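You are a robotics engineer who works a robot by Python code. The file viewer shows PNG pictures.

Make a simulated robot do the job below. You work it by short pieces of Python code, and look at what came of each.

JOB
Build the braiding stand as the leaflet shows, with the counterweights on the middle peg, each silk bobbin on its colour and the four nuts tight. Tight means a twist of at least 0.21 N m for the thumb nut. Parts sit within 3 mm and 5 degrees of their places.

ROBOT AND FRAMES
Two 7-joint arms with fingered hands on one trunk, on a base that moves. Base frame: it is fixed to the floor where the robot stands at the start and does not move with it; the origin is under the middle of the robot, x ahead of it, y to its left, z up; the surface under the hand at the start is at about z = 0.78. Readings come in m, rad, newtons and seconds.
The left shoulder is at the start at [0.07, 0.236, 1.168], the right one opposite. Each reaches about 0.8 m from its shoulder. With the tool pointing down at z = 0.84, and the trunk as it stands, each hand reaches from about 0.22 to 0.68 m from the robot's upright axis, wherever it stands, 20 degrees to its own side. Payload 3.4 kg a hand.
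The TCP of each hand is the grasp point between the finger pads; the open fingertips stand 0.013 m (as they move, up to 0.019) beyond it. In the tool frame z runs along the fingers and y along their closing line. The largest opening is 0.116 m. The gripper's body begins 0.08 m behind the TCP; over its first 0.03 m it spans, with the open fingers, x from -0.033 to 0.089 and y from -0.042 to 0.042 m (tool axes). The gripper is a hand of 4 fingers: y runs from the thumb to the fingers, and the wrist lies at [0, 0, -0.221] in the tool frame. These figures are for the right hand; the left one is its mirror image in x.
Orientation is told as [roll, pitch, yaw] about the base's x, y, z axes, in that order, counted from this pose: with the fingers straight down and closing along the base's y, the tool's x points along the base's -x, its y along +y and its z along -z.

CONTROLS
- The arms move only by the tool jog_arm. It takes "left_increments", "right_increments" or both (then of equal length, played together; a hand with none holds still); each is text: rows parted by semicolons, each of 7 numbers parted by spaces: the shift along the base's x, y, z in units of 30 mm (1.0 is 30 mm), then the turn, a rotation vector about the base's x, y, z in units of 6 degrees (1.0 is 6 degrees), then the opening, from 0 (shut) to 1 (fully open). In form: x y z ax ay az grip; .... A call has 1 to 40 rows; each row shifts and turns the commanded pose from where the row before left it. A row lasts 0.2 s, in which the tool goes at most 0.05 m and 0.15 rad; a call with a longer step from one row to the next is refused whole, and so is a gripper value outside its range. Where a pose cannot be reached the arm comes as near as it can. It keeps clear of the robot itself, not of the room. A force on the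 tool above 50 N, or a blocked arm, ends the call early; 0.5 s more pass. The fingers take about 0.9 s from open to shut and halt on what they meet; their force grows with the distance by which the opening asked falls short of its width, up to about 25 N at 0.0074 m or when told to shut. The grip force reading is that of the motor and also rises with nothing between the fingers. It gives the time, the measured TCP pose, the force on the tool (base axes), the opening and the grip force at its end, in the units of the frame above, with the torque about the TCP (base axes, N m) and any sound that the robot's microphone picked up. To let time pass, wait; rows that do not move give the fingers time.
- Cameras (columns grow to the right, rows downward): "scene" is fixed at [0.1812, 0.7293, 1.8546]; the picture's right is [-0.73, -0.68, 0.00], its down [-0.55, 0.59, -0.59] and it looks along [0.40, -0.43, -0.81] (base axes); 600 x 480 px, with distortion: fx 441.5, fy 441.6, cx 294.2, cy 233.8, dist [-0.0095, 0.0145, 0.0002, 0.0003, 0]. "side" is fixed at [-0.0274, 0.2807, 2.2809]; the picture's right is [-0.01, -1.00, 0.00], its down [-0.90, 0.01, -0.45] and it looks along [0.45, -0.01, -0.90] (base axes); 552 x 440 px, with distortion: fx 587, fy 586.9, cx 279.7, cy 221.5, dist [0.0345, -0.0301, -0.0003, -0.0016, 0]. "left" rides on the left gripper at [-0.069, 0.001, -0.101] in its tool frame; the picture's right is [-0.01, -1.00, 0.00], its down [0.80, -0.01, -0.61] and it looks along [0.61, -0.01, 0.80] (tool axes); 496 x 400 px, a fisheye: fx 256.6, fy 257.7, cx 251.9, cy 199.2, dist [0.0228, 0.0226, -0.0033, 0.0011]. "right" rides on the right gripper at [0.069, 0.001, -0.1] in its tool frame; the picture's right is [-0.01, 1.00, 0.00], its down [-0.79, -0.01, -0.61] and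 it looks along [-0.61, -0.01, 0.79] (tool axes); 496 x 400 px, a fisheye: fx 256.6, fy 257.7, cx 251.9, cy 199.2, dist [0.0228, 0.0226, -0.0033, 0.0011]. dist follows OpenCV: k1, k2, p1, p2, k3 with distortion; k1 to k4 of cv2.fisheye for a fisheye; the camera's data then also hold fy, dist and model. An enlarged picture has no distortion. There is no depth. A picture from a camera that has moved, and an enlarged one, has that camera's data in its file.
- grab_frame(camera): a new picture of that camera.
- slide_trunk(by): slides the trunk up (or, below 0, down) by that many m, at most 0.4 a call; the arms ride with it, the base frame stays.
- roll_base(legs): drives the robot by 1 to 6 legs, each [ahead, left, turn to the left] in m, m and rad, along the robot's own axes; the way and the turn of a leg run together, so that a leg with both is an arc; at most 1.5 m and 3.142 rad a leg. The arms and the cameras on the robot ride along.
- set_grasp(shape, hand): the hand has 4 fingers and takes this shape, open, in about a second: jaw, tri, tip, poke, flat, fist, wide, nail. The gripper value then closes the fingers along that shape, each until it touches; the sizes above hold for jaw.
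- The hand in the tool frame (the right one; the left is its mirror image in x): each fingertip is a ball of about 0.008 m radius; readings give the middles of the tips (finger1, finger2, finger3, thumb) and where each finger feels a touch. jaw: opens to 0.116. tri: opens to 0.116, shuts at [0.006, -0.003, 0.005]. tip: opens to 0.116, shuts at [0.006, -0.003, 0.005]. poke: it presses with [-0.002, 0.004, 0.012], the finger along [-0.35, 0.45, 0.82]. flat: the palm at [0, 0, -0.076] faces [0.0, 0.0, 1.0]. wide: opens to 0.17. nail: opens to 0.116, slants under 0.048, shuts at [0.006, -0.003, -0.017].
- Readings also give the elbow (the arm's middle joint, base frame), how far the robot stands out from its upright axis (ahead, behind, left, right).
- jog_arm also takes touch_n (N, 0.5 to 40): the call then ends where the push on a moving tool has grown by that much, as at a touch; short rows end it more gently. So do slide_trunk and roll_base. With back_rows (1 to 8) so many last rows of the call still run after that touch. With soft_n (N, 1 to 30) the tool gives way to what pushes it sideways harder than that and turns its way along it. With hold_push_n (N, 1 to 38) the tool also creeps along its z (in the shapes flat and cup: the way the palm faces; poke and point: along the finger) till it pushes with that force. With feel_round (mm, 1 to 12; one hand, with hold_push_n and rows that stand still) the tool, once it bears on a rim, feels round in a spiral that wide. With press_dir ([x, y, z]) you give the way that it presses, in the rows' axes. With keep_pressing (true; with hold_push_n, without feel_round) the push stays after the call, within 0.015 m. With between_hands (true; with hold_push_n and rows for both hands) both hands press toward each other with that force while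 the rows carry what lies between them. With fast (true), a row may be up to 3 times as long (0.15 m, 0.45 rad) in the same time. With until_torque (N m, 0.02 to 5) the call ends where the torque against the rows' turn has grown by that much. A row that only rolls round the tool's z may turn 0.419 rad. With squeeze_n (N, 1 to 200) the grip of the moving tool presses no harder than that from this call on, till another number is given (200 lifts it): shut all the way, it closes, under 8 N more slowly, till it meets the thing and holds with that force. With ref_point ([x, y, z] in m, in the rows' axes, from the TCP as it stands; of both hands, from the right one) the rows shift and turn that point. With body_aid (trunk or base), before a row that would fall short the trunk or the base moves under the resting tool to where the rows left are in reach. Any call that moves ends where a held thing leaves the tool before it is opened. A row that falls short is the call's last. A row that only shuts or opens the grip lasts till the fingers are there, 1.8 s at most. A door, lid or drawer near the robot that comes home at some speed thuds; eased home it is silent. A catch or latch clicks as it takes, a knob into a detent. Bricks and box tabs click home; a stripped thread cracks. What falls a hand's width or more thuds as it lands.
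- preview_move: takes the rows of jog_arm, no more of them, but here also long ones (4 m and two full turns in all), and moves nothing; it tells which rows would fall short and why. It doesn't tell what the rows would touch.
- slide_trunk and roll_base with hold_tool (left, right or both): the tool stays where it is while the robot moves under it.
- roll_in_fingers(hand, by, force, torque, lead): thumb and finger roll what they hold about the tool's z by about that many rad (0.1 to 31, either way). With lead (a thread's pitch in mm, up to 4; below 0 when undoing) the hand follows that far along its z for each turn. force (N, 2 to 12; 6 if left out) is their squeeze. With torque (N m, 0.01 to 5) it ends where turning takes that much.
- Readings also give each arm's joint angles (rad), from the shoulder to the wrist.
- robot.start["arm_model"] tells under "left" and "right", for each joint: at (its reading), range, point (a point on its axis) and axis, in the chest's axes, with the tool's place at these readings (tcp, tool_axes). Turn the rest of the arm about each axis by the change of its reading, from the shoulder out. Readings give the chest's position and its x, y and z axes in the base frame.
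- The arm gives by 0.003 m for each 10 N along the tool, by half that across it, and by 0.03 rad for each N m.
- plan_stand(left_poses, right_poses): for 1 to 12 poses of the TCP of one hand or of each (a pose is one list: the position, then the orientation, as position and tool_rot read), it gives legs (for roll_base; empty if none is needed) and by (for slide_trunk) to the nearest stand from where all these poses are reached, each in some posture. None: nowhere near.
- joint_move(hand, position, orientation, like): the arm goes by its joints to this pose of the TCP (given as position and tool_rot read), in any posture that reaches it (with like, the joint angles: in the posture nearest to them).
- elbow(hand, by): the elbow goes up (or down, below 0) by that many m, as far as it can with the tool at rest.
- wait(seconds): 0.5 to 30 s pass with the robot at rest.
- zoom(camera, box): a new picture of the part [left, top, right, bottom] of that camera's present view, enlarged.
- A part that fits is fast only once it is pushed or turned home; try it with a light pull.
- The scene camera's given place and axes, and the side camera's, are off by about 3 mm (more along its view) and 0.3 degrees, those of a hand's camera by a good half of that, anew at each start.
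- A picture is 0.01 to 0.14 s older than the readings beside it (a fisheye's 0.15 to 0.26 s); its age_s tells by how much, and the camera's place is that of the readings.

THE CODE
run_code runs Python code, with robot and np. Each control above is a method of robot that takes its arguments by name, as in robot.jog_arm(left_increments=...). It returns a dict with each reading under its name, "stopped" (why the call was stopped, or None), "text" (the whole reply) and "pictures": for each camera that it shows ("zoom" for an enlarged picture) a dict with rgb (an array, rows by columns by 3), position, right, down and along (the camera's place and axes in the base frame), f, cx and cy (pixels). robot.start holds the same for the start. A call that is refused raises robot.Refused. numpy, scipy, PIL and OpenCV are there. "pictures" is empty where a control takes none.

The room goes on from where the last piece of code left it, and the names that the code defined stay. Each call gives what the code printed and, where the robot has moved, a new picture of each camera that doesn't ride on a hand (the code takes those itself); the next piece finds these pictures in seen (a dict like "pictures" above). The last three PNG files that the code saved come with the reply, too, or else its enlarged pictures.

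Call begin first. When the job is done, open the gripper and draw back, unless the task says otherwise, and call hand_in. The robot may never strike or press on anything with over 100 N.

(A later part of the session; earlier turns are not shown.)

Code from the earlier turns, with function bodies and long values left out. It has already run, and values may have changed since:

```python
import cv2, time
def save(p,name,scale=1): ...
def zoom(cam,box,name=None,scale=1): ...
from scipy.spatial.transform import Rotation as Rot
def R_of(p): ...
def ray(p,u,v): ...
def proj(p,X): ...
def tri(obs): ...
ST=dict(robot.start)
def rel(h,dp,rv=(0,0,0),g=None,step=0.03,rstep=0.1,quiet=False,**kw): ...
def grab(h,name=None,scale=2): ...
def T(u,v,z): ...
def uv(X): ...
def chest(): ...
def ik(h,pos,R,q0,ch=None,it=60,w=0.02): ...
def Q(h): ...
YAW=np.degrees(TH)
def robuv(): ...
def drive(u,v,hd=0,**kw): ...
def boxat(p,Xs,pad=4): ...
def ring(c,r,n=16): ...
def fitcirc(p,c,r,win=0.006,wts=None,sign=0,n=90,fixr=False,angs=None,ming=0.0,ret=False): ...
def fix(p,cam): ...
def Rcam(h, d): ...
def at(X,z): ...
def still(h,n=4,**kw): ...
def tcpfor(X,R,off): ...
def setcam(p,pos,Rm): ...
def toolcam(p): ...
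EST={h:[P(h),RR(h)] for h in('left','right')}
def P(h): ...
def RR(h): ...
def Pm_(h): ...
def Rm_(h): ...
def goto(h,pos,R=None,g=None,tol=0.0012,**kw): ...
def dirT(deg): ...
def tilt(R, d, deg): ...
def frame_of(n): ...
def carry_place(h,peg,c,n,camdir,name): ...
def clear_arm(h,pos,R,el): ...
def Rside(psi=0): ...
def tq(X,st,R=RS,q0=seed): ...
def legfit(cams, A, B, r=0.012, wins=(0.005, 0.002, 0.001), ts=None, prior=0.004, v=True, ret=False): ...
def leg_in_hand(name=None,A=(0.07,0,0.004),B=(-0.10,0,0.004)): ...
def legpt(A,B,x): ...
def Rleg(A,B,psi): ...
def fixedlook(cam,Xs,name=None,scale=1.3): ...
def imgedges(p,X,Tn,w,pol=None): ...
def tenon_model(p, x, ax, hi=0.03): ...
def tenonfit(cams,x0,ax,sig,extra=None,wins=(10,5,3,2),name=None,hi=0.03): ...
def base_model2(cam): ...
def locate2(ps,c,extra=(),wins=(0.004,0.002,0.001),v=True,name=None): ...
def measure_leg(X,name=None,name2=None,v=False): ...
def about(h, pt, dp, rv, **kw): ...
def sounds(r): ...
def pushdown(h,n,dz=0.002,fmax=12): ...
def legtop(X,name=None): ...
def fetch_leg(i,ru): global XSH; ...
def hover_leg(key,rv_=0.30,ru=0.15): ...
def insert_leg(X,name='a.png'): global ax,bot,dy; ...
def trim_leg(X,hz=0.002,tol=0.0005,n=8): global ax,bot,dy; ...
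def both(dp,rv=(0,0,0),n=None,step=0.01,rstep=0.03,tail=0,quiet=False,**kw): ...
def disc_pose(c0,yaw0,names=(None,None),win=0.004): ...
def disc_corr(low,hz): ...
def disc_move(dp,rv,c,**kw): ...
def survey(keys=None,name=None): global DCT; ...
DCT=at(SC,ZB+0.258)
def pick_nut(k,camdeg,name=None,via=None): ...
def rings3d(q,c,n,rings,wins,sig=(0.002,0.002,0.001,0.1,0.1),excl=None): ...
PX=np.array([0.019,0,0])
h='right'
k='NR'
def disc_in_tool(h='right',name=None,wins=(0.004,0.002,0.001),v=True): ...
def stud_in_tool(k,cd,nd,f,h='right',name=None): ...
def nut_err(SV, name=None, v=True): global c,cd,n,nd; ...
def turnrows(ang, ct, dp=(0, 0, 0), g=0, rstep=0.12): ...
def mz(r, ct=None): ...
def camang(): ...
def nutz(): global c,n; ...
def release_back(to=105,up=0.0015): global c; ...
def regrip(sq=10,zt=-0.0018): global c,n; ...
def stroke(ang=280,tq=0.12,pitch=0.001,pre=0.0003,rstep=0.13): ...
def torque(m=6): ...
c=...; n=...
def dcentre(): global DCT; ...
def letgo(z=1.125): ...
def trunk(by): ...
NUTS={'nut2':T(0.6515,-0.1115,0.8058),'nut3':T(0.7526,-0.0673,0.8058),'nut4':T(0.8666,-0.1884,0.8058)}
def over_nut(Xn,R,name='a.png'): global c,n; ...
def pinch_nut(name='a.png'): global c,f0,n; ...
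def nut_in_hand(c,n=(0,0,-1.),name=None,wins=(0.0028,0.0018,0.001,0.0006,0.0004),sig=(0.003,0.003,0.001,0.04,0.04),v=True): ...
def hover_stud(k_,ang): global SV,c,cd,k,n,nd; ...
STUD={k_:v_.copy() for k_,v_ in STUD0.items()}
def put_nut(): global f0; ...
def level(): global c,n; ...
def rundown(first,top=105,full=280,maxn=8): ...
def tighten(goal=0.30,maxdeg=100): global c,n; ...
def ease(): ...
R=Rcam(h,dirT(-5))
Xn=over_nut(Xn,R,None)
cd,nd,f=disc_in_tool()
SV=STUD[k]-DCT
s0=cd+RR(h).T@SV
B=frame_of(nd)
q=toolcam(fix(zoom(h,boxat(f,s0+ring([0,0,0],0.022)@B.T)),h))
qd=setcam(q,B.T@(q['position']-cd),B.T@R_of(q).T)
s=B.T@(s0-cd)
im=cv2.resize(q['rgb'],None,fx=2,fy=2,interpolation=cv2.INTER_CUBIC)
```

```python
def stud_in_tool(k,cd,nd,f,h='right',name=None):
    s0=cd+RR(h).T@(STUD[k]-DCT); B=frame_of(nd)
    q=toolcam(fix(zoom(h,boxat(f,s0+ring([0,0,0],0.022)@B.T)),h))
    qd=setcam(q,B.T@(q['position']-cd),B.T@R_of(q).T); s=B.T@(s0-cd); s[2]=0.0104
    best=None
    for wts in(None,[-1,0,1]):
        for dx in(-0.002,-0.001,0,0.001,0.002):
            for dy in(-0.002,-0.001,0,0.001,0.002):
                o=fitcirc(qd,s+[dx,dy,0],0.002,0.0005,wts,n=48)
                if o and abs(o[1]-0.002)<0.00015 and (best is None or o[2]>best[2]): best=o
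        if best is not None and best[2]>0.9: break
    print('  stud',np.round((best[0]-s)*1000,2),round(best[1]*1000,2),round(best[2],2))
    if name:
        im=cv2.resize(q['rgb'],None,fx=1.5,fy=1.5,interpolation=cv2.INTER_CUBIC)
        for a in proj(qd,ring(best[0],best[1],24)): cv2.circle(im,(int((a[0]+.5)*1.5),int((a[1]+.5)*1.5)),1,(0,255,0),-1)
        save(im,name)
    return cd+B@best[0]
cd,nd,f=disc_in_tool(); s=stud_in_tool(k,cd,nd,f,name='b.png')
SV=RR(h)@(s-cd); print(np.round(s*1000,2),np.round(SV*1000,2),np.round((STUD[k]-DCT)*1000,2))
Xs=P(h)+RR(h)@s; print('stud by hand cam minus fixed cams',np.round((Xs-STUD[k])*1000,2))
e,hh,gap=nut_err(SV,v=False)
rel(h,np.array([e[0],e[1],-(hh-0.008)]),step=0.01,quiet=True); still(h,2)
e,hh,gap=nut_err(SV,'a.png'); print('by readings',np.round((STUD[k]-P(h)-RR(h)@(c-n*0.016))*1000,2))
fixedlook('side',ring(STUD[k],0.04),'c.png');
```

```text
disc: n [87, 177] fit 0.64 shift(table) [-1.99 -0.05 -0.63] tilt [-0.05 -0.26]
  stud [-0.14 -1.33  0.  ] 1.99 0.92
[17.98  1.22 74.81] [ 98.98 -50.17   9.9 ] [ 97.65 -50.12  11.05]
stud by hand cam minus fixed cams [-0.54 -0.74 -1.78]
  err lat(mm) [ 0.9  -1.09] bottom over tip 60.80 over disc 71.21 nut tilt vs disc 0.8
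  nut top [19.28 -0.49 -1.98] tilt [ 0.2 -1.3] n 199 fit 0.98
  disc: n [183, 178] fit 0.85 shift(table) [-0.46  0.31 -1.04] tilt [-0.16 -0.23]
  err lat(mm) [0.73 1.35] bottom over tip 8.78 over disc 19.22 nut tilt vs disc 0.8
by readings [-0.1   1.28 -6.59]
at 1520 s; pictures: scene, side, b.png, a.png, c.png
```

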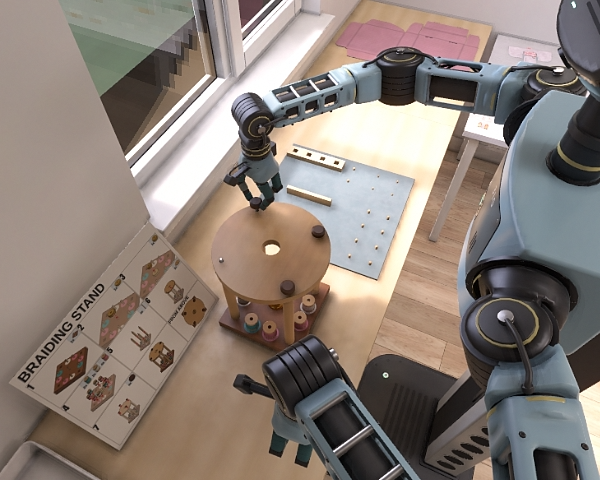

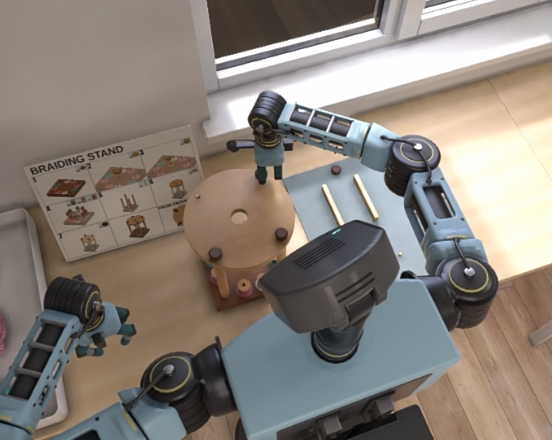

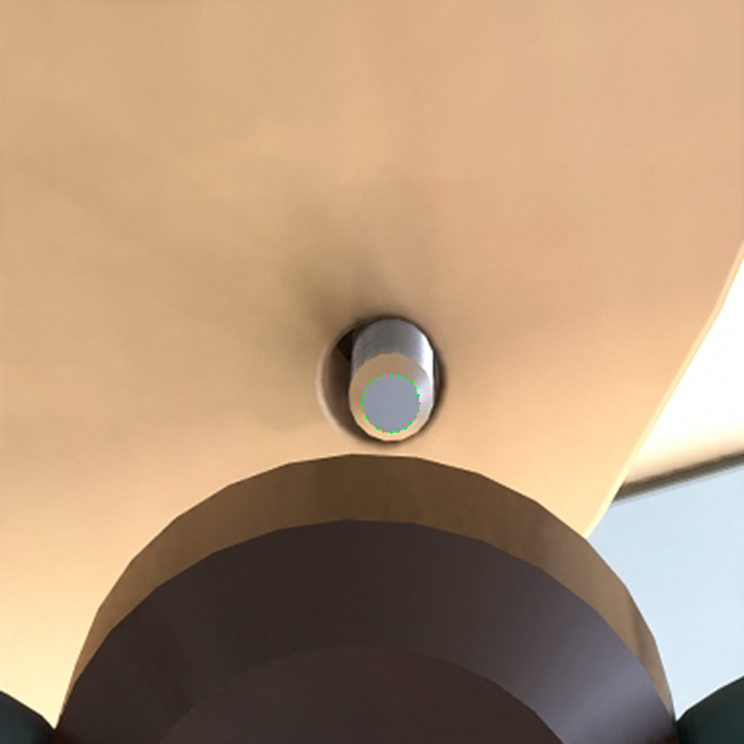

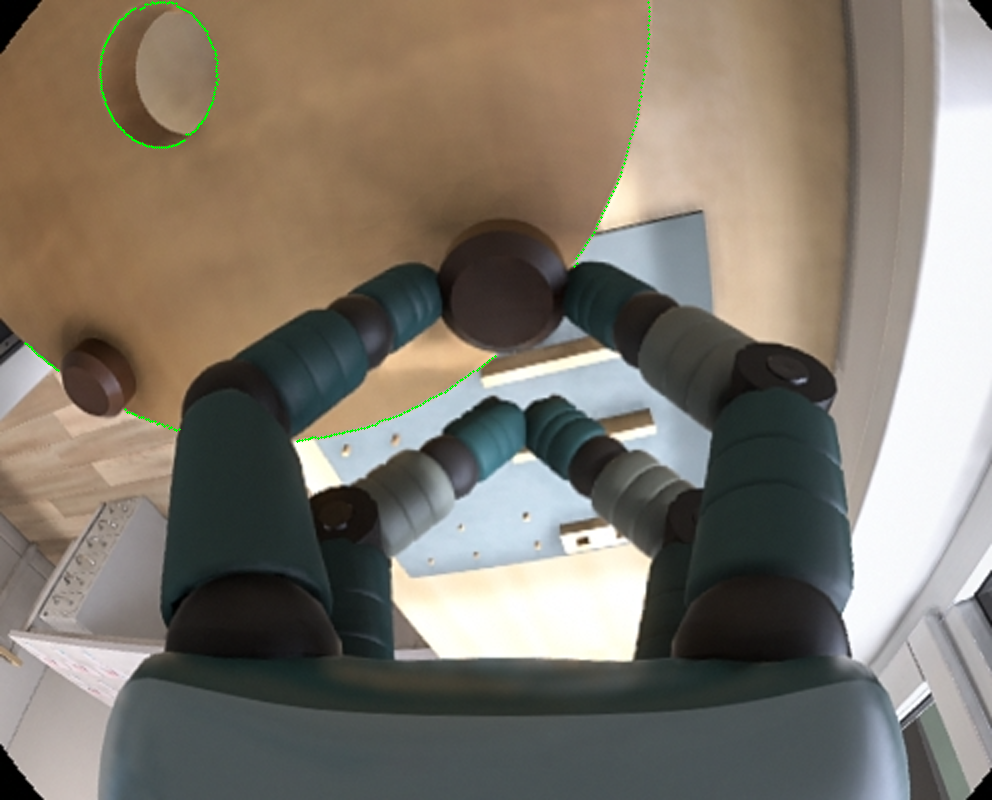

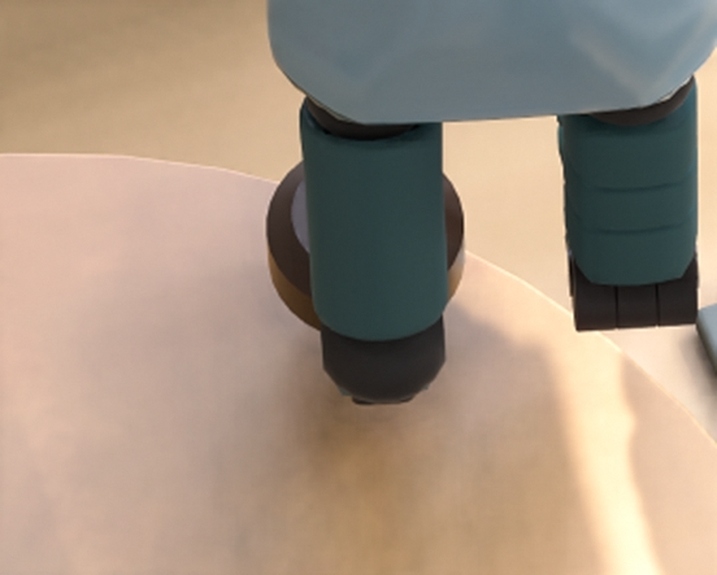

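```python
SV=np.array([0.0983,-0.05015,0.0099])
gap=put_nut()
nut_in_hand(c,n,'a.png');
```

```text
f0 [ 0.1  -0.09  0.  ]
  err lat(mm) [-0.01  1.45] bottom over tip 9.01 over disc 19.41 nut tilt vs disc 0.8
  err lat(mm) [-0.33 -0.09] bottom over tip 5.67 over disc 16.11 nut tilt vs disc 0.8
0 F [-0.03  0.02  0.01] []  err lat(mm) [-0.41  0.46] bottom over tip 3.93 over disc 14.44 nut tilt vs disc 0.8
1 F [-0.16  0.05 -0.25] []  err lat(mm) [-0.62 -0.41] bottom over tip 2.29 over disc 12.71 nut tilt vs disc 0.8
2 F [-0.34  0.25 -0.02] []  err lat(mm) [-0.01 -0.57] bottom over tip -0.39 over disc 10.00 nut tilt vs disc 0.7
3 F [-0.29  0.31 -0.06] []  err lat(mm) [-0.17  0.42] bottom over tip -1.54 over disc 8.87 nut tilt vs disc 0.8
4 F [-0.3   0.25 -0.16] []  err lat(mm) [-0.38 -0.04] bottom over tip -2.57 over disc 7.81 nut tilt vs disc 0.7
5 F [-0.16  0.02  0.15] []  err lat(mm) [ 0.12 -0.08] bottom over tip -3.54 over disc 6.88 nut tilt vs disc 0.7
6 F [ 0.05 -0.41 -0.16] []  err lat(mm) [-0.11 -0.14] bottom over tip -5.45 over disc 4.93 nut tilt vs disc 0.2
7 F [0.05 0.23 0.54] []  err lat(mm) [-0.11  0.03] bottom over tip -5.48 over disc 4.84 nut tilt vs disc 0.3
8 F [-0.27  0.23  1.11] []  err lat(mm) [-0.09  0.03] bottom over tip -5.42 over disc 4.93 nut tilt vs disc 0.2
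9 F [-0.14  0.1   1.07] []  err lat(mm) [-0.07  0.04] bottom over tip -5.54 over disc 4.83 nut tilt vs disc 0.2
10 F [-0.26 -0.41  0.74] []  err lat(mm) [-0.1  -0.01] bottom over tip -5.47 over disc 4.93 nut tilt vs disc 0.2
11 F [0.17 0.54 3.16] []  err lat(mm) [-0.05  0.09] bottom over tip -5.47 over disc 4.83 nut tilt vs disc 0.2
  nut top [19.32 -0.47 -2.54] tilt [ 0.3 -0.8] n 203 fit 0.97
at 1536 s; pictures: scene, side, a.png
```

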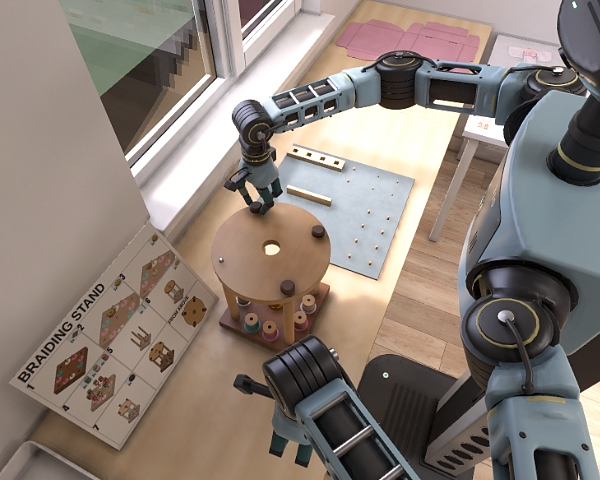

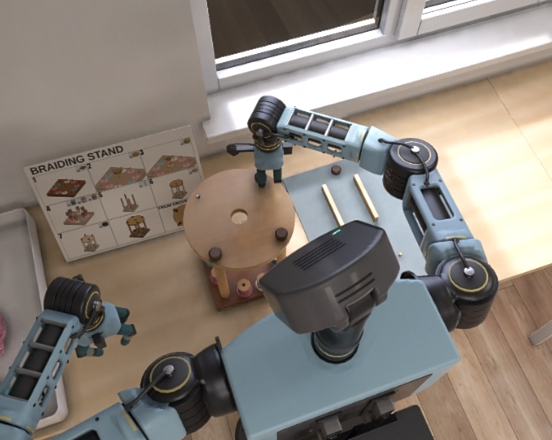

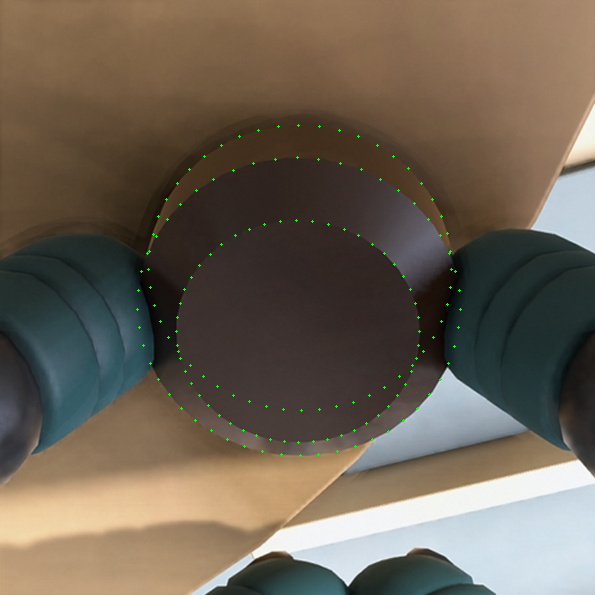

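```python
st=rundown(250,top=100,full=275)
nut_in_hand(c,n,'a.png');
```

```text
stroke 250 deg F [-0.85  0.17  1.84] Mz 0.020 0.037 None [] nut [-0.2  0.1  7.6] [19.3 -0.3 -3.1] q7 2.196
  grip [18.4  0.3 -2.6] F [-0.51  0.09  0.08] gf 12.1
  stroke 275 deg F [ 0.06  0.27 -1.01] Mz -0.014 -0.008 None [] nut [-0.6  0.1  7.2] [18.7  0.2 -1.9] q7 2.22
  grip [19.7 -0.9 -1.3] F [0.12 0.26 0.18] gf 11.9
  stroke 275 deg F [-1.83  1.11 -0.05] Mz 0.026 -0.007 None [] nut [-0.2 -0.7  6.6] [19.8 -0.8 -0.7] q7 2.208
  grip [19.2 -0.  -2.7] F [-0.25 -0.02  0.53] gf 12.3
  stroke 274 deg F [-0.2   0.65 -0.12] Mz 0.028 -0.010 None [] nut [ 0.6 -0.7  6. ] [19.   0.1 -2.8] q7 2.199
  grip [19.4 -0.2 -1.9] F [0.14 0.26 0.01] gf 11.9
  stroke 275 deg F [-0.38  0.    1.6 ] Mz 0.033 0.011 None [] nut [-0.4 -0.6  5. ] [19.3  0.  -2. ] q7 2.208
  grip [19.4 -0.7 -1.8] F [-0.63  0.11  0.05] gf 12.5
  stroke 136 deg F [-0.24  0.96  0.16] Mz 0.035 0.044 stopped in row 19 (right hand): the torque grew by the amount asked; the commanded pose is now the measured one [] nut [-2.5 -1.4  4.6] [19.4 -0.6 -1.3] q7 -0.035
turned before the last stroke 1350
  nut top [19.46 -0.63 -1.39] tilt [-0.   0.3] n 205 fit 0.94
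at 1657 s; pictures: scene, side, a.png
```

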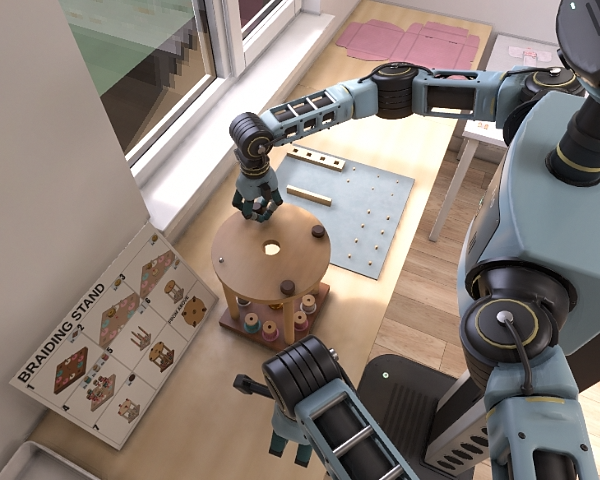

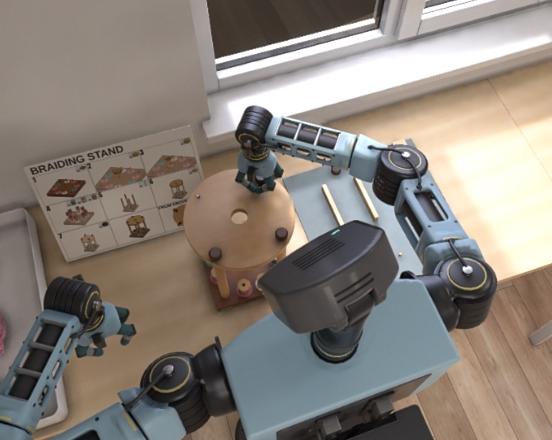

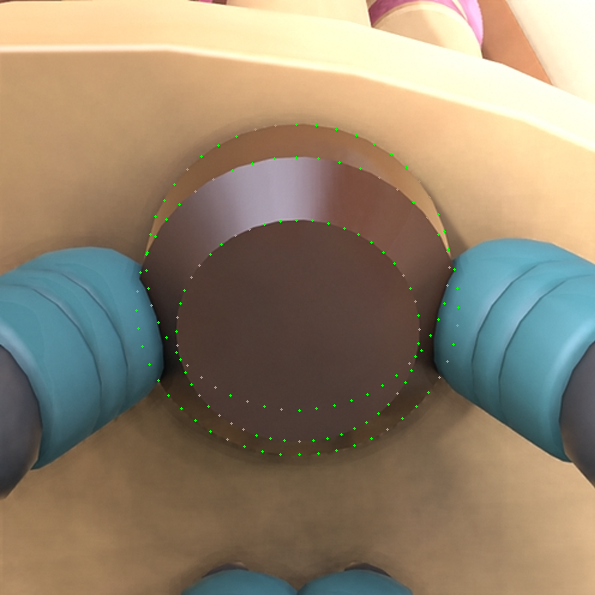

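```python
t=tighten(); print(dcentre())
if t>0.28: ease(); print(dcentre())
nut_in_hand(c,n,'a.png');
```

```text
start Mz 0.100 [-1.05  1.01  0.08] 24.6
10 Mz 0.149 F [ 0.02 -0.7  -0.03] [19.7 -0.6 -1.6] [] q7 0.127
16 Mz 0.155 F [ 0.71 -2.1   0.12] [19.7 -0.6 -1.5] [] q7 0.227
22 Mz 0.207 F [ 0.51  0.03 -1.82] [19.6 -0.7 -1.4] [] q7 0.323
28 Mz 0.172 F [ 2.32 -0.41  0.12] [19.4 -0.9 -1.4] [] q7 0.424
34 Mz 0.219 F [-2.06 -0.69 -0.08] [19.6 -0.8 -1.4] [] q7 0.515
40 Mz 0.248 F [ 0.17 -0.61 -0.1 ] [19.4 -0.9 -1.5] [] q7 0.611
43 Mz 0.273 F [-0.58  0.29  1.42] [19.3 -0.9 -1.7] [] q7 0.649
46 Mz 0.269 F [-1.27 -2.11 -0.11] [19.8 -1.  -1.6] [] q7 0.707
49 Mz 0.279 F [-1.   -0.49 -0.1 ] [19.6 -1.1 -1.5] [] q7 0.754
52 Mz 0.289 F [-1.33 -0.23  0.04] [19.6 -1.  -1.5] [] q7 0.799
55 Mz 0.301 F [-0.35  1.39  0.12] [19.5 -1.1 -1.4] [] q7 0.848
(array([ 0.41, -0.65, -1.09]), 2)
  back 1.2 Mz 0.220 F [-1.19  1.44  0.08]
  back 2.4 Mz 0.134 F [-0.18  2.99  0.03]
  back 3.5999999999999996 Mz 0.120 F [0.2  0.79 0.01]
  back 4.8 Mz 0.035 F [0.03 0.57 0.  ]
(array([ 0.35, -0.56, -0.98]), 2)
  nut top [19.79 -1.02 -1.39] tilt [0.1 0.2] n 202 fit 0.96
at 1724 s; pictures: scene, side, a.png
```

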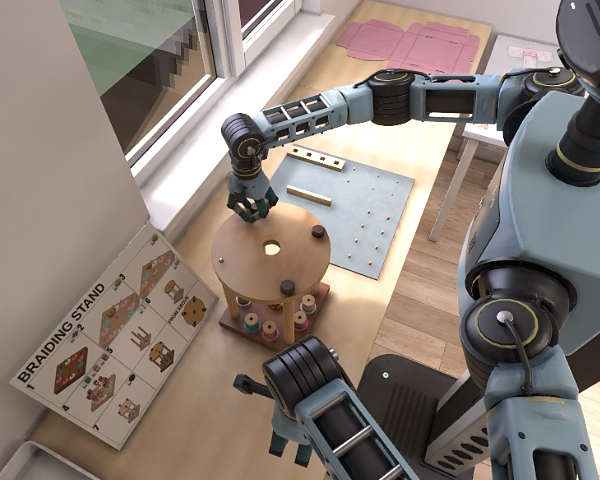

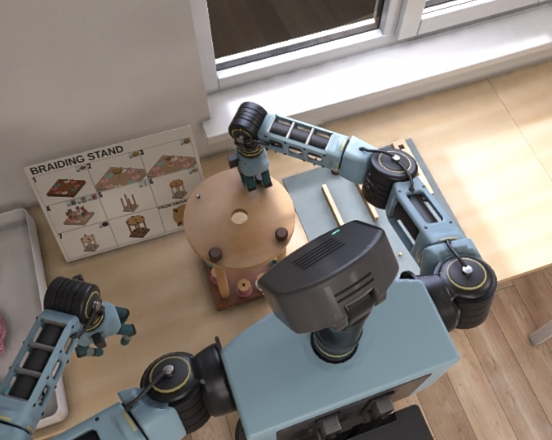

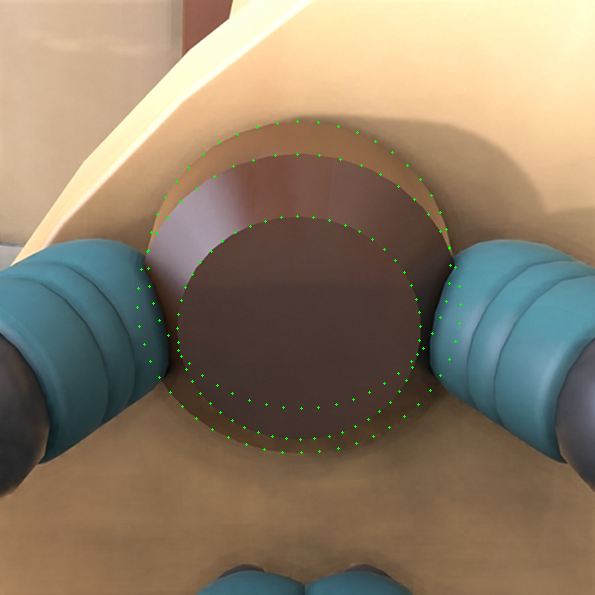

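```python
letgo()
print(robuv()); ch=chest(); print(ch)
def chest_at(u,v,hd,z):
    a=np.radians(hd+YAW); Rz=Rot.from_rotvec([0,0,a]).as_matrix(); return (T(u,v,z)+Rz@np.array([0.005,0,0]),Rz)
print(chest_at(*robuv(),1.384))
Xn=NUTS['nut4']; q0=np.array([1.2,0.6,-1.4,1.3,-1.8,1.4,-0.7])
for (u,v,hd,z) in [(0.185,0.06,20,1.2),(0.185,0.06,20,1.15),(0.185,0.12,20,1.18),(0.185,0.0,20,1.2),(0.185,0.06,15,1.18)]:
    for z_ in(0.95,0.803):
        R=Rcam(h,dirT(0)); q,e_,el=ik(h,tcpfor(at(Xn,z_),R,PX),R,q0,chest_at(u,v,hd,z)); print((u,v,hd,z),z_,np.round(q,2),round(e_,4),np.round(uv(el),3))
for (u,v,hd,z) in [(0.185,0.2,20,1.384),(0.185,0.25,20,1.384),(0.193,0.3,0,1.384)]:
    q=np.array([1.4,0.3,-1.4,1.2,-1.7,1.6,-2.0])
    for ang in (100,0,-75,-175):
        R=Rcam(h,dirT(ang)); q,e_,el=ik(h,tcpfor(at(STUD['FL'],1.085),R,PX),R,q,chest_at(u,v,hd,z)); print((u,v,hd,z),ang,np.round(q,2),round(e_,4),np.round(uv(el),3))
zoom('side',[280,130,440,260],'a.png',1.3);
```

```text
right t=1726.5 p [0.6842 0.3347 1.1256] rpy [  0.3   0.1 112.9] F [0.3, -0.6, -0.6] M [0.02, 0.02, 0.02] gap 0.0428 gf 0.1 | stop: None
[0.1929 0.1235 0.0222]
(array([0.1491, 0.1825, 1.3831]), array([[ 0.9458, -0.3246,  0.0015],
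       [ 0.3246,  0.9458,  0.002 ],
       [-0.002 , -0.0014,  1.    ]]))
(array([0.1469, 0.1812, 1.384 ]), array([[ 0.9454, -0.3259,  0.    ],
       [ 0.3259,  0.9454,  0.    ],
       [ 0.    ,  0.    ,  1.    ]]))
(0.185, 0.06, 20, 1.2) 0.95 [ 1.34  1.03 -1.31  1.14 -1.7   1.59 -1.14] 0.0001 [ 0.56  -0.291  1.171]
(0.185, 0.06, 20, 1.2) 0.803 [ 1.11  0.88 -1.37  0.89 -1.7   1.27 -1.22] 0.0002 [ 0.566 -0.26   1.119]
(0.185, 0.06, 20, 1.15) 0.95 [ 1.43  1.03 -1.28  1.14 -1.71  1.7  -1.13] 0.0001 [ 0.562 -0.29   1.136]
(0.185, 0.06, 20, 1.15) 0.803 [ 1.18  0.96 -1.35  1.02 -1.71  1.37 -1.17] 0.0001 [ 0.563 -0.277  1.088]
(0.185, 0.12, 20, 1.18) 0.95 [ 1.36  1.11 -1.27  1.07 -1.7   1.63 -1.28] 0.0 [ 0.549 -0.248  1.159]
(0.185, 0.12, 20, 1.18) 0.803 [ 1.12  0.98 -1.35  0.86 -1.66  1.29 -1.36] 0.0001 [ 0.557 -0.222  1.11 ]
(0.185, 0.0, 20, 1.2) 0.95 [ 1.36  0.93 -1.32  1.15 -1.72  1.6  -1.01] 0.0 [ 0.575 -0.325  1.168]
(0.185, 0.0, 20, 1.2) 0.803 [ 1.13  0.79 -1.38  0.91 -1.74  1.29 -1.1 ] 0.0001 [ 0.576 -0.295  1.114]
(0.185, 0.06, 15, 1.18) 0.95 [ 1.42  0.85 -1.32  1.01 -1.73  1.63 -1.17] 0.0001 [ 0.557 -0.28   1.157]
(0.185, 0.06, 15, 1.18) 0.803 [ 1.19  0.72 -1.37  0.78 -1.73  1.33 -1.26] 0.0001 [ 0.559 -0.251  1.102]
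(0.185, 0.2, 20, 1.384) 100 [ 1.32  0.61 -1.44  1.35 -1.77  1.51 -2.23] 0.0 [ 0.599 -0.044  1.329]
(0.185, 0.2, 20, 1.384) 0 [ 1.26  0.58 -1.36  1.42 -1.83  1.57 -0.41] 0.0 [ 0.597 -0.038  1.315]
(0.185, 0.2, 20, 1.384) -75 [ 1.22  0.48 -1.28  1.29 -1.9   1.6   0.84] 0.0001 [ 0.597 -0.011  1.305]
(0.185, 0.2, 20, 1.384) -175 [ 1.16  0.46 -1.13  1.2  -2.    1.66  2.47] 0.0001 [ 0.592 -0.008  1.292]
(0.185, 0.25, 20, 1.384) 100 [ 1.3   0.77 -1.43  1.47 -1.76  1.51 -2.27] 0.0001 [ 0.588 -0.036  1.331]
(0.185, 0.25, 20, 1.384) 0 [ 1.24  0.75 -1.35  1.55 -1.81  1.55 -0.45] 0.0 [ 0.587 -0.032  1.319]
(0.185, 0.25, 20, 1.384) -75 [ 1.2   0.65 -1.28  1.43 -1.86  1.59  0.82] 0.0001 [ 0.591 -0.008  1.308]
(0.185, 0.25, 20, 1.384) -175 [ 1.14  0.63 -1.15  1.34 -1.94  1.64  2.46] 0.0001 [ 0.588 -0.004  1.296]
(0.193, 0.3, 0, 1.384) 100 [ 1.36  0.27 -1.47  1.05 -1.77  1.51 -2.53] 0.0 [0.531 0.018 1.331]
(0.193, 0.3, 0, 1.384) 0 [ 1.3   0.28 -1.4   1.17 -1.84  1.56 -0.7 ] 0.0 [0.527 0.015 1.317]
(0.193, 0.3, 0, 1.384) -75 [ 1.27  0.17 -1.32  1.02 -1.92  1.59  0.55] 0.0001 [0.529 0.045 1.312]
(0.193, 0.3, 0, 1.384) -175 [ 1.24  0.11 -1.18  0.86 -2.04  1.61  2.16] 0.0 [0.529 0.06  1.307]
at 1726 s; pictures: scene, side, a.png
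```

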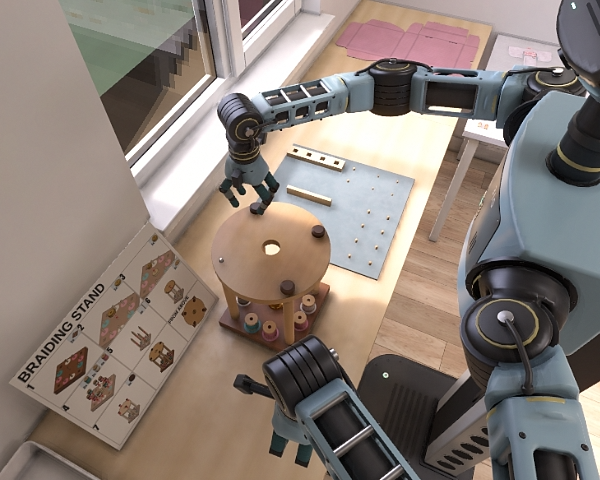

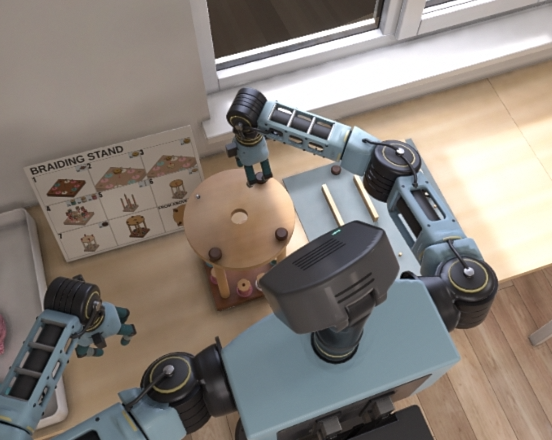

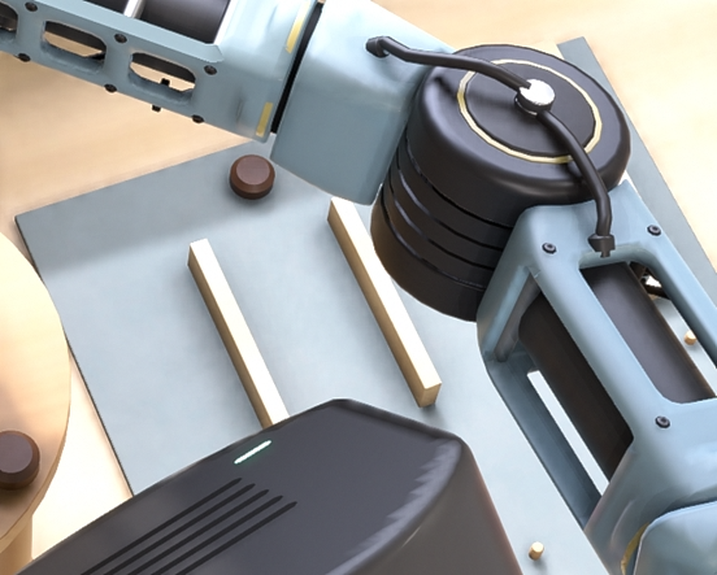

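```python
R=Rcam(h,dirT(-50))
goto(h,T(0.60,-0.2,1.14),R,step=0.025); print(Q(h),uv(ST['right_elbow']))
ps=zoom('side',[170,70,290,190],'a.png',1.3); pc=zoom('scene',[110,160,230,280],'b.png',1.3)
print(ps['rgb'].shape,pc['rgb'].shape)
```

```text
right t=1729.8 p [0.6345 0.0072 1.1423] rpy [ -0.4  -0.2 149.1] F [0.0, -0.8, 1.0] M [-0.01, 0.03, 0.0] gap 0.0433 gf 0.0 | stop: None
[ 1.178  1.351 -1.204  2.066 -1.651  1.588  0.   ] [ 0.3468 -0.3753  1.3592]
(443, 552, 3) (479, 600, 3)
at 1730 s; pictures: scene, side, a.png, b.png
```

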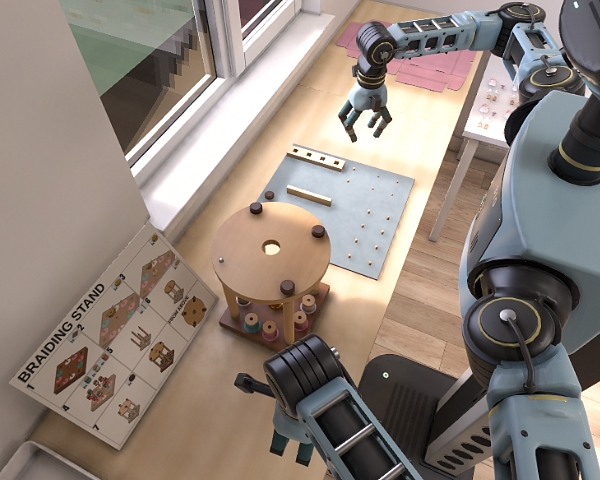

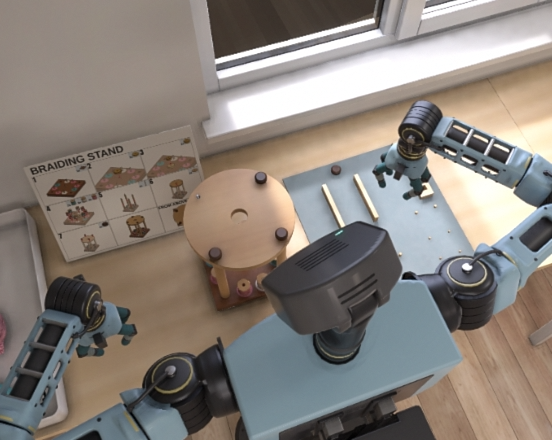

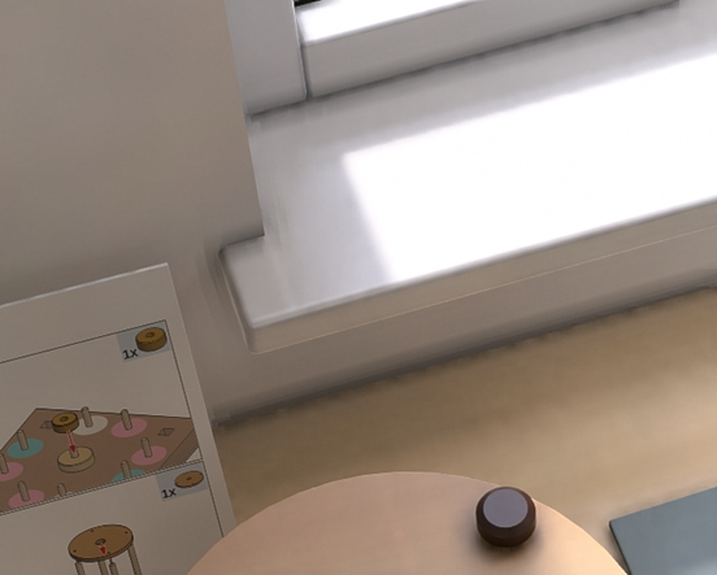

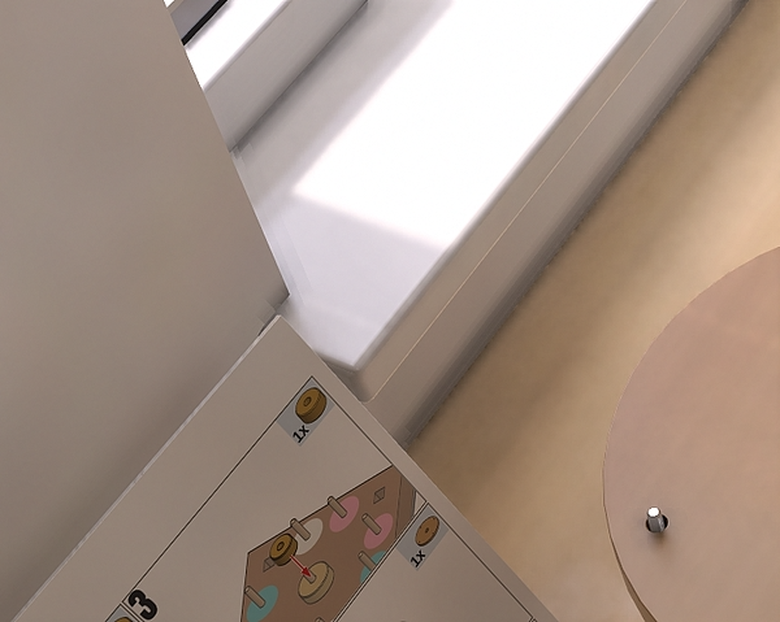

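```python
a_=fix(ps,'side'); b_=fix(pc,'scene')
for nm,p1,p2 in [('sill corner',(254,329),(356,372)),('leaflet top right',(166,264),(279,316))]:
    X,rs=tri([(a_,p1[0]/1.3,p1[1]/1.3),(b_,p2[0]/1.3,p2[1]/1.3)]); print(nm,uv(X),rs)
r=drive(0.185,0.07,20)
for hh_ in('left','right'): EST[hh_]=[Pm_(hh_),Rm_(hh_)]
print(uv(P('right')),uv(P('left')),uv(ST['left_elbow']),ST['stands out'])
grab(h,'a.png',1);
```

```text
sill corner [1.0002 0.1474 0.9424] [0.0003 0.0003]
leaflet top right [0.9835 0.1894 1.0457] [0. 0.]
robot [ 0.19    0.0659 20.0757] None
[ 0.681  -0.0936  1.1424] [0.3192 0.4997 1.1571] [0.022  0.5404 1.4233] [0.475, 0.263, 0.569, 0.564]
at 1732 s; pictures: scene, side, a.png
```

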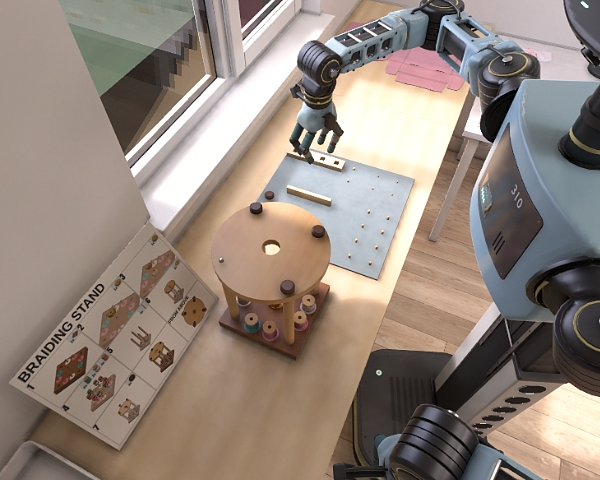

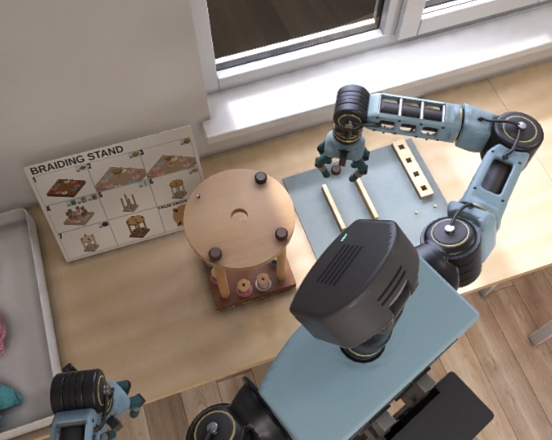

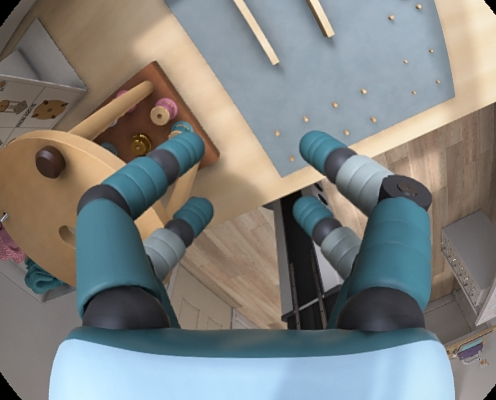

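```python
Xn=NUTS['nut4']; R=Rcam(h,dirT(-32)); pos=tcpfor(at(Xn,1.125),R,PX)
goto(h,pos,R,step=0.02); print(Q(h),uv(ST['right_elbow']))
trunk(-0.21)
Xn=over_nut(Xn,R,'a.png'); print(Q(h))
grab(h,'b.png',2);
```

```text
right t=1736.2 p [0.8636 0.108  1.1264] rpy [  0.2  -0.1 167. ] F [1.4, -0.2, 0.5] M [-0.04, 0.03, 0.04] gap 0.0428 gf 0.1 | stop: None
[ 1.267  1.021 -1.196  1.133 -1.763  1.609 -0.581] [ 0.56   -0.2784  1.3418]
chest [0.1581, 0.1275, 1.1761] None
right t=1740.4 p [0.8624 0.1094 0.8394] rpy [ -0.1   0.1 167. ] F [0.6, 0.4, -0.6] M [-0.01, -0.01, -0.04] gap 0.0428 gf 0.1 | stop: None
  nut top [21.21  2.09 35.07] tilt [ 0.2 -0. ] n 238 fit 0.98
nut at [ 0.8677 -0.1909  0.8047]
[ 1.148  0.977 -1.253  1.058 -1.756  1.421 -0.602]
at 1741 s; pictures: scene, side, a.png, b.png
```

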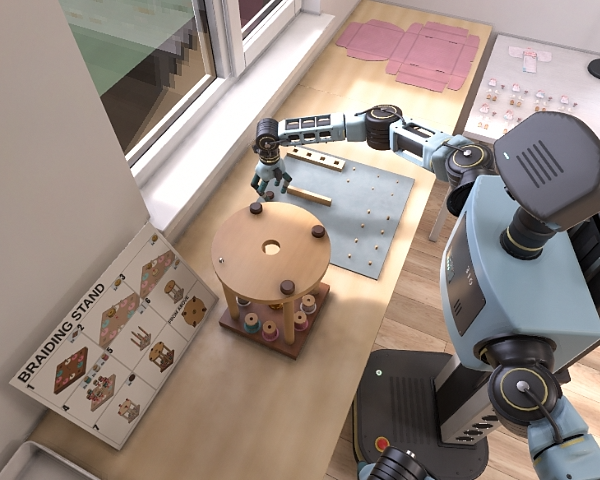

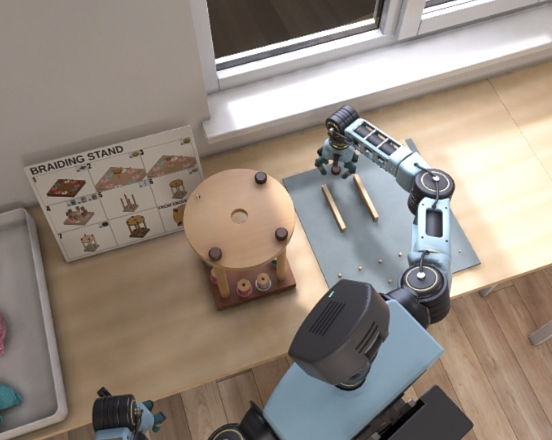

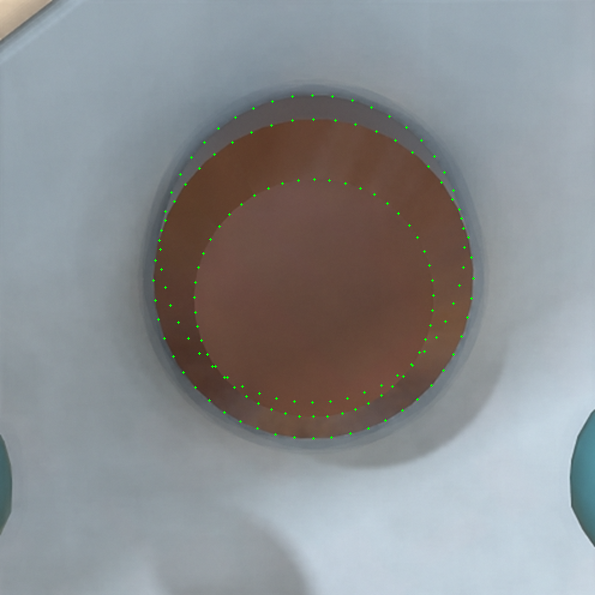

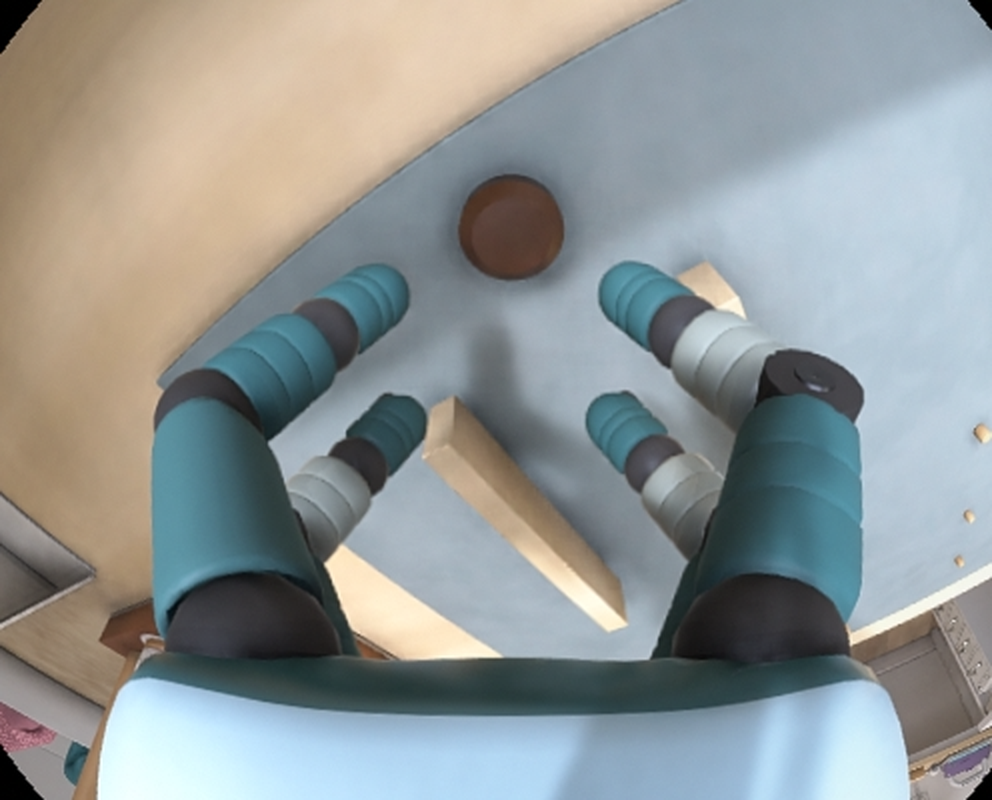

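```python
f=toolcam(fix(grab(h),h)); zb=c[2]-0.0115; ok_=True
for px in [(423,457),(449,445),(610,631),(627,625),(712,315),(745,303)]:
    d=ray(f,px[0]/2,px[1]/2); X=f['position']+d*(zb-f['position'][2])/d[2]; rel_=X[:2]-c[:2]+[0.019,0]; print(px,np.round(rel_*1000,1))
    if abs(abs(rel_[0])-0.019)<0.012 and abs(rel_[1])<0.05: ok_=False
print(ok_)
if ok_: pinch_nut()
else: save(f,'a.png',1)
```

```text
(423, 457) [-52.2 -29.9]
(449, 445) [-46.7 -20.7]
(610, 631) [-180.1   51.9]
(627, 625) [-174.4   60. ]
(712, 315) [ 1.7 57.2]
(745, 303) [ 6.  66.8]
True
  nut top [19.35 -0.22  4.1 ] tilt [ 0.2 -0. ] n 237 fit 0.97
  F [-0.12  0.08  0.16]
  nut top [17.34 -0.47 -1.11] tilt [ 0.1 -0.1] n 235 fit 0.98
  F [ 0.13 -0.09 -0.19]
  nut top [18.67 -0.87 -0.88] tilt [ 0.1 -0. ] n 235 fit 0.98
  F [-0.04 -0.6  -0.08]
  nut top [18.54 -0.97 -1.55] tilt [ 0.2 -0. ] n 233 fit 0.98
  nut top [18.47 -1.5  -2.47] tilt [ 0.1 -0.7] n 217 fit 0.94
right t=1750.7 p [0.8642 0.105  0.803 ] rpy [ -0.2   0.1 167. ] F [-0.1, -0.4, 0.5] M [0.0, -0.01, -0.04] gap 0.0203 gf 5.3 | stop: None
right t=1752.0 p [0.8622 0.1056 0.8248] rpy [ -0.2   0.1 167. ] F [0.3, -0.5, 0.1] M [0.01, 0.0, 0.02] gap 0.0203 gf 6.4 | stop: None
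  nut top [18.49 -1.49 -2.57] tilt [ 0.1 -0.9] n 218 fit 0.97
at 1752 s; pictures: scene, side, a.png
```

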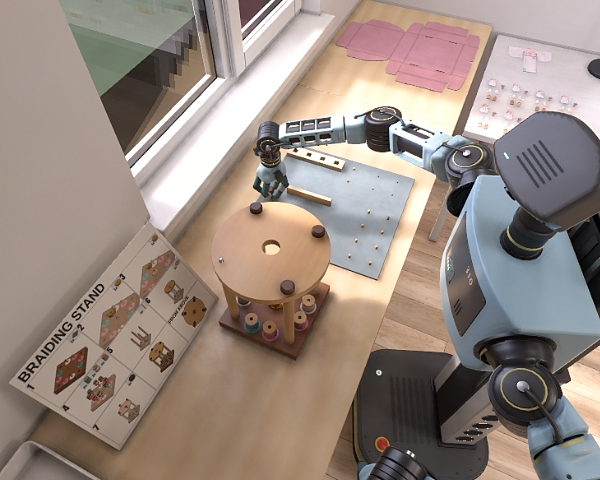

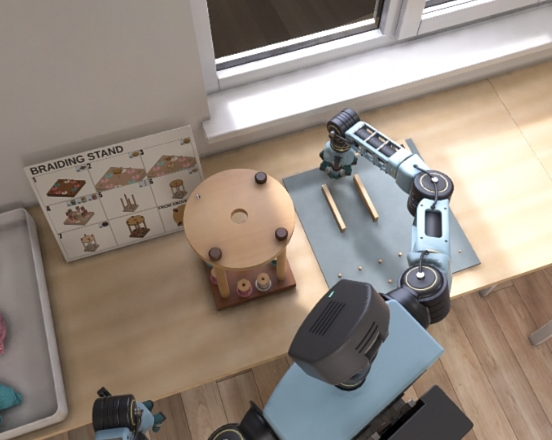

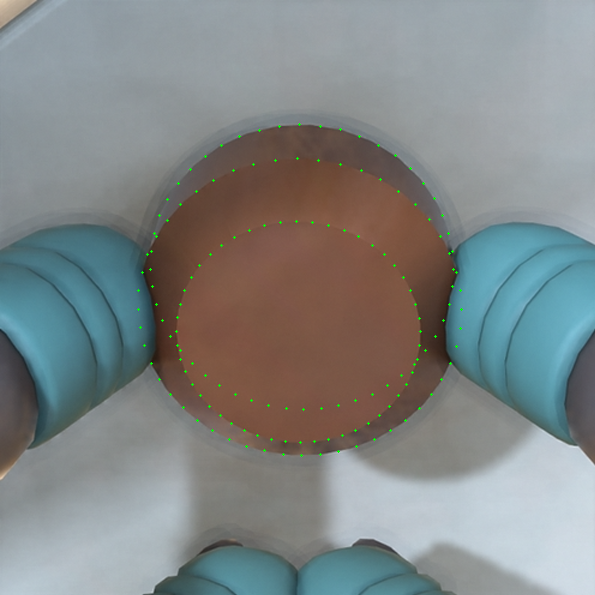

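```python
trunk(0.21)
goto(h,T(0.74,-0.15,1.15),step=0.02)
r=drive(0.185,0.21,20)
for hh_ in('left','right'): EST[hh_]=[Pm_(hh_),Rm_(hh_)]
print(uv(P('right')),uv(P('left')),uv(ST['left_elbow']))
survey(['FL'])
if not r['stopped']: hover_stud('FL',-75)
```

```text
chest [0.1586, 0.1277, 1.3834] None
right t=1757.5 p [0.7473 0.0981 1.1501] rpy [ -0.1   0.3 166.9] F [0.2, 0.5, 0.2] M [0.0, -0.04, 0.03] gap 0.0203 gf 6.1 | stop: None
robot [ 0.1841  0.2198 20.0757] None
[ 0.733  -0.0061  1.1515] [0.3143 0.6434 1.1582] [0.0164 0.6869 1.4211]
disc top centre off [ 0.57 -0.57 -1.14] 2
  FL 2 [ 0.84 -0.52 -0.1 ]
  nut top [18.52 -1.56 -2.55] tilt [-0.1 -0.8] n 218 fit 0.97
right t=1764.4 p [0.6341 0.4816 1.1525] rpy [ -1.1   0.1 124. ] F [0.5, -0.2, 0.8] M [-0.04, -0.02, -0.02] gap 0.0203 gf 6.0 | stop: None
[ 1.304  0.562 -1.203  1.414 -1.85   1.737  0.873] [ 0.5966 -0.0158  1.3293]
  disc: n [74, 174] fit 0.72 shift(table) [-0.92 -0.58 -0.39] tilt [0.01 0.2 ]
  stud [-0.78  0.17  0.  ] 1.97 1.0
[18.13  0.81 75.45] [50.   98.86 10.08] [50.29 98.12 11.04]
at 1765 s; pictures: scene, side, a.png, b.png
```

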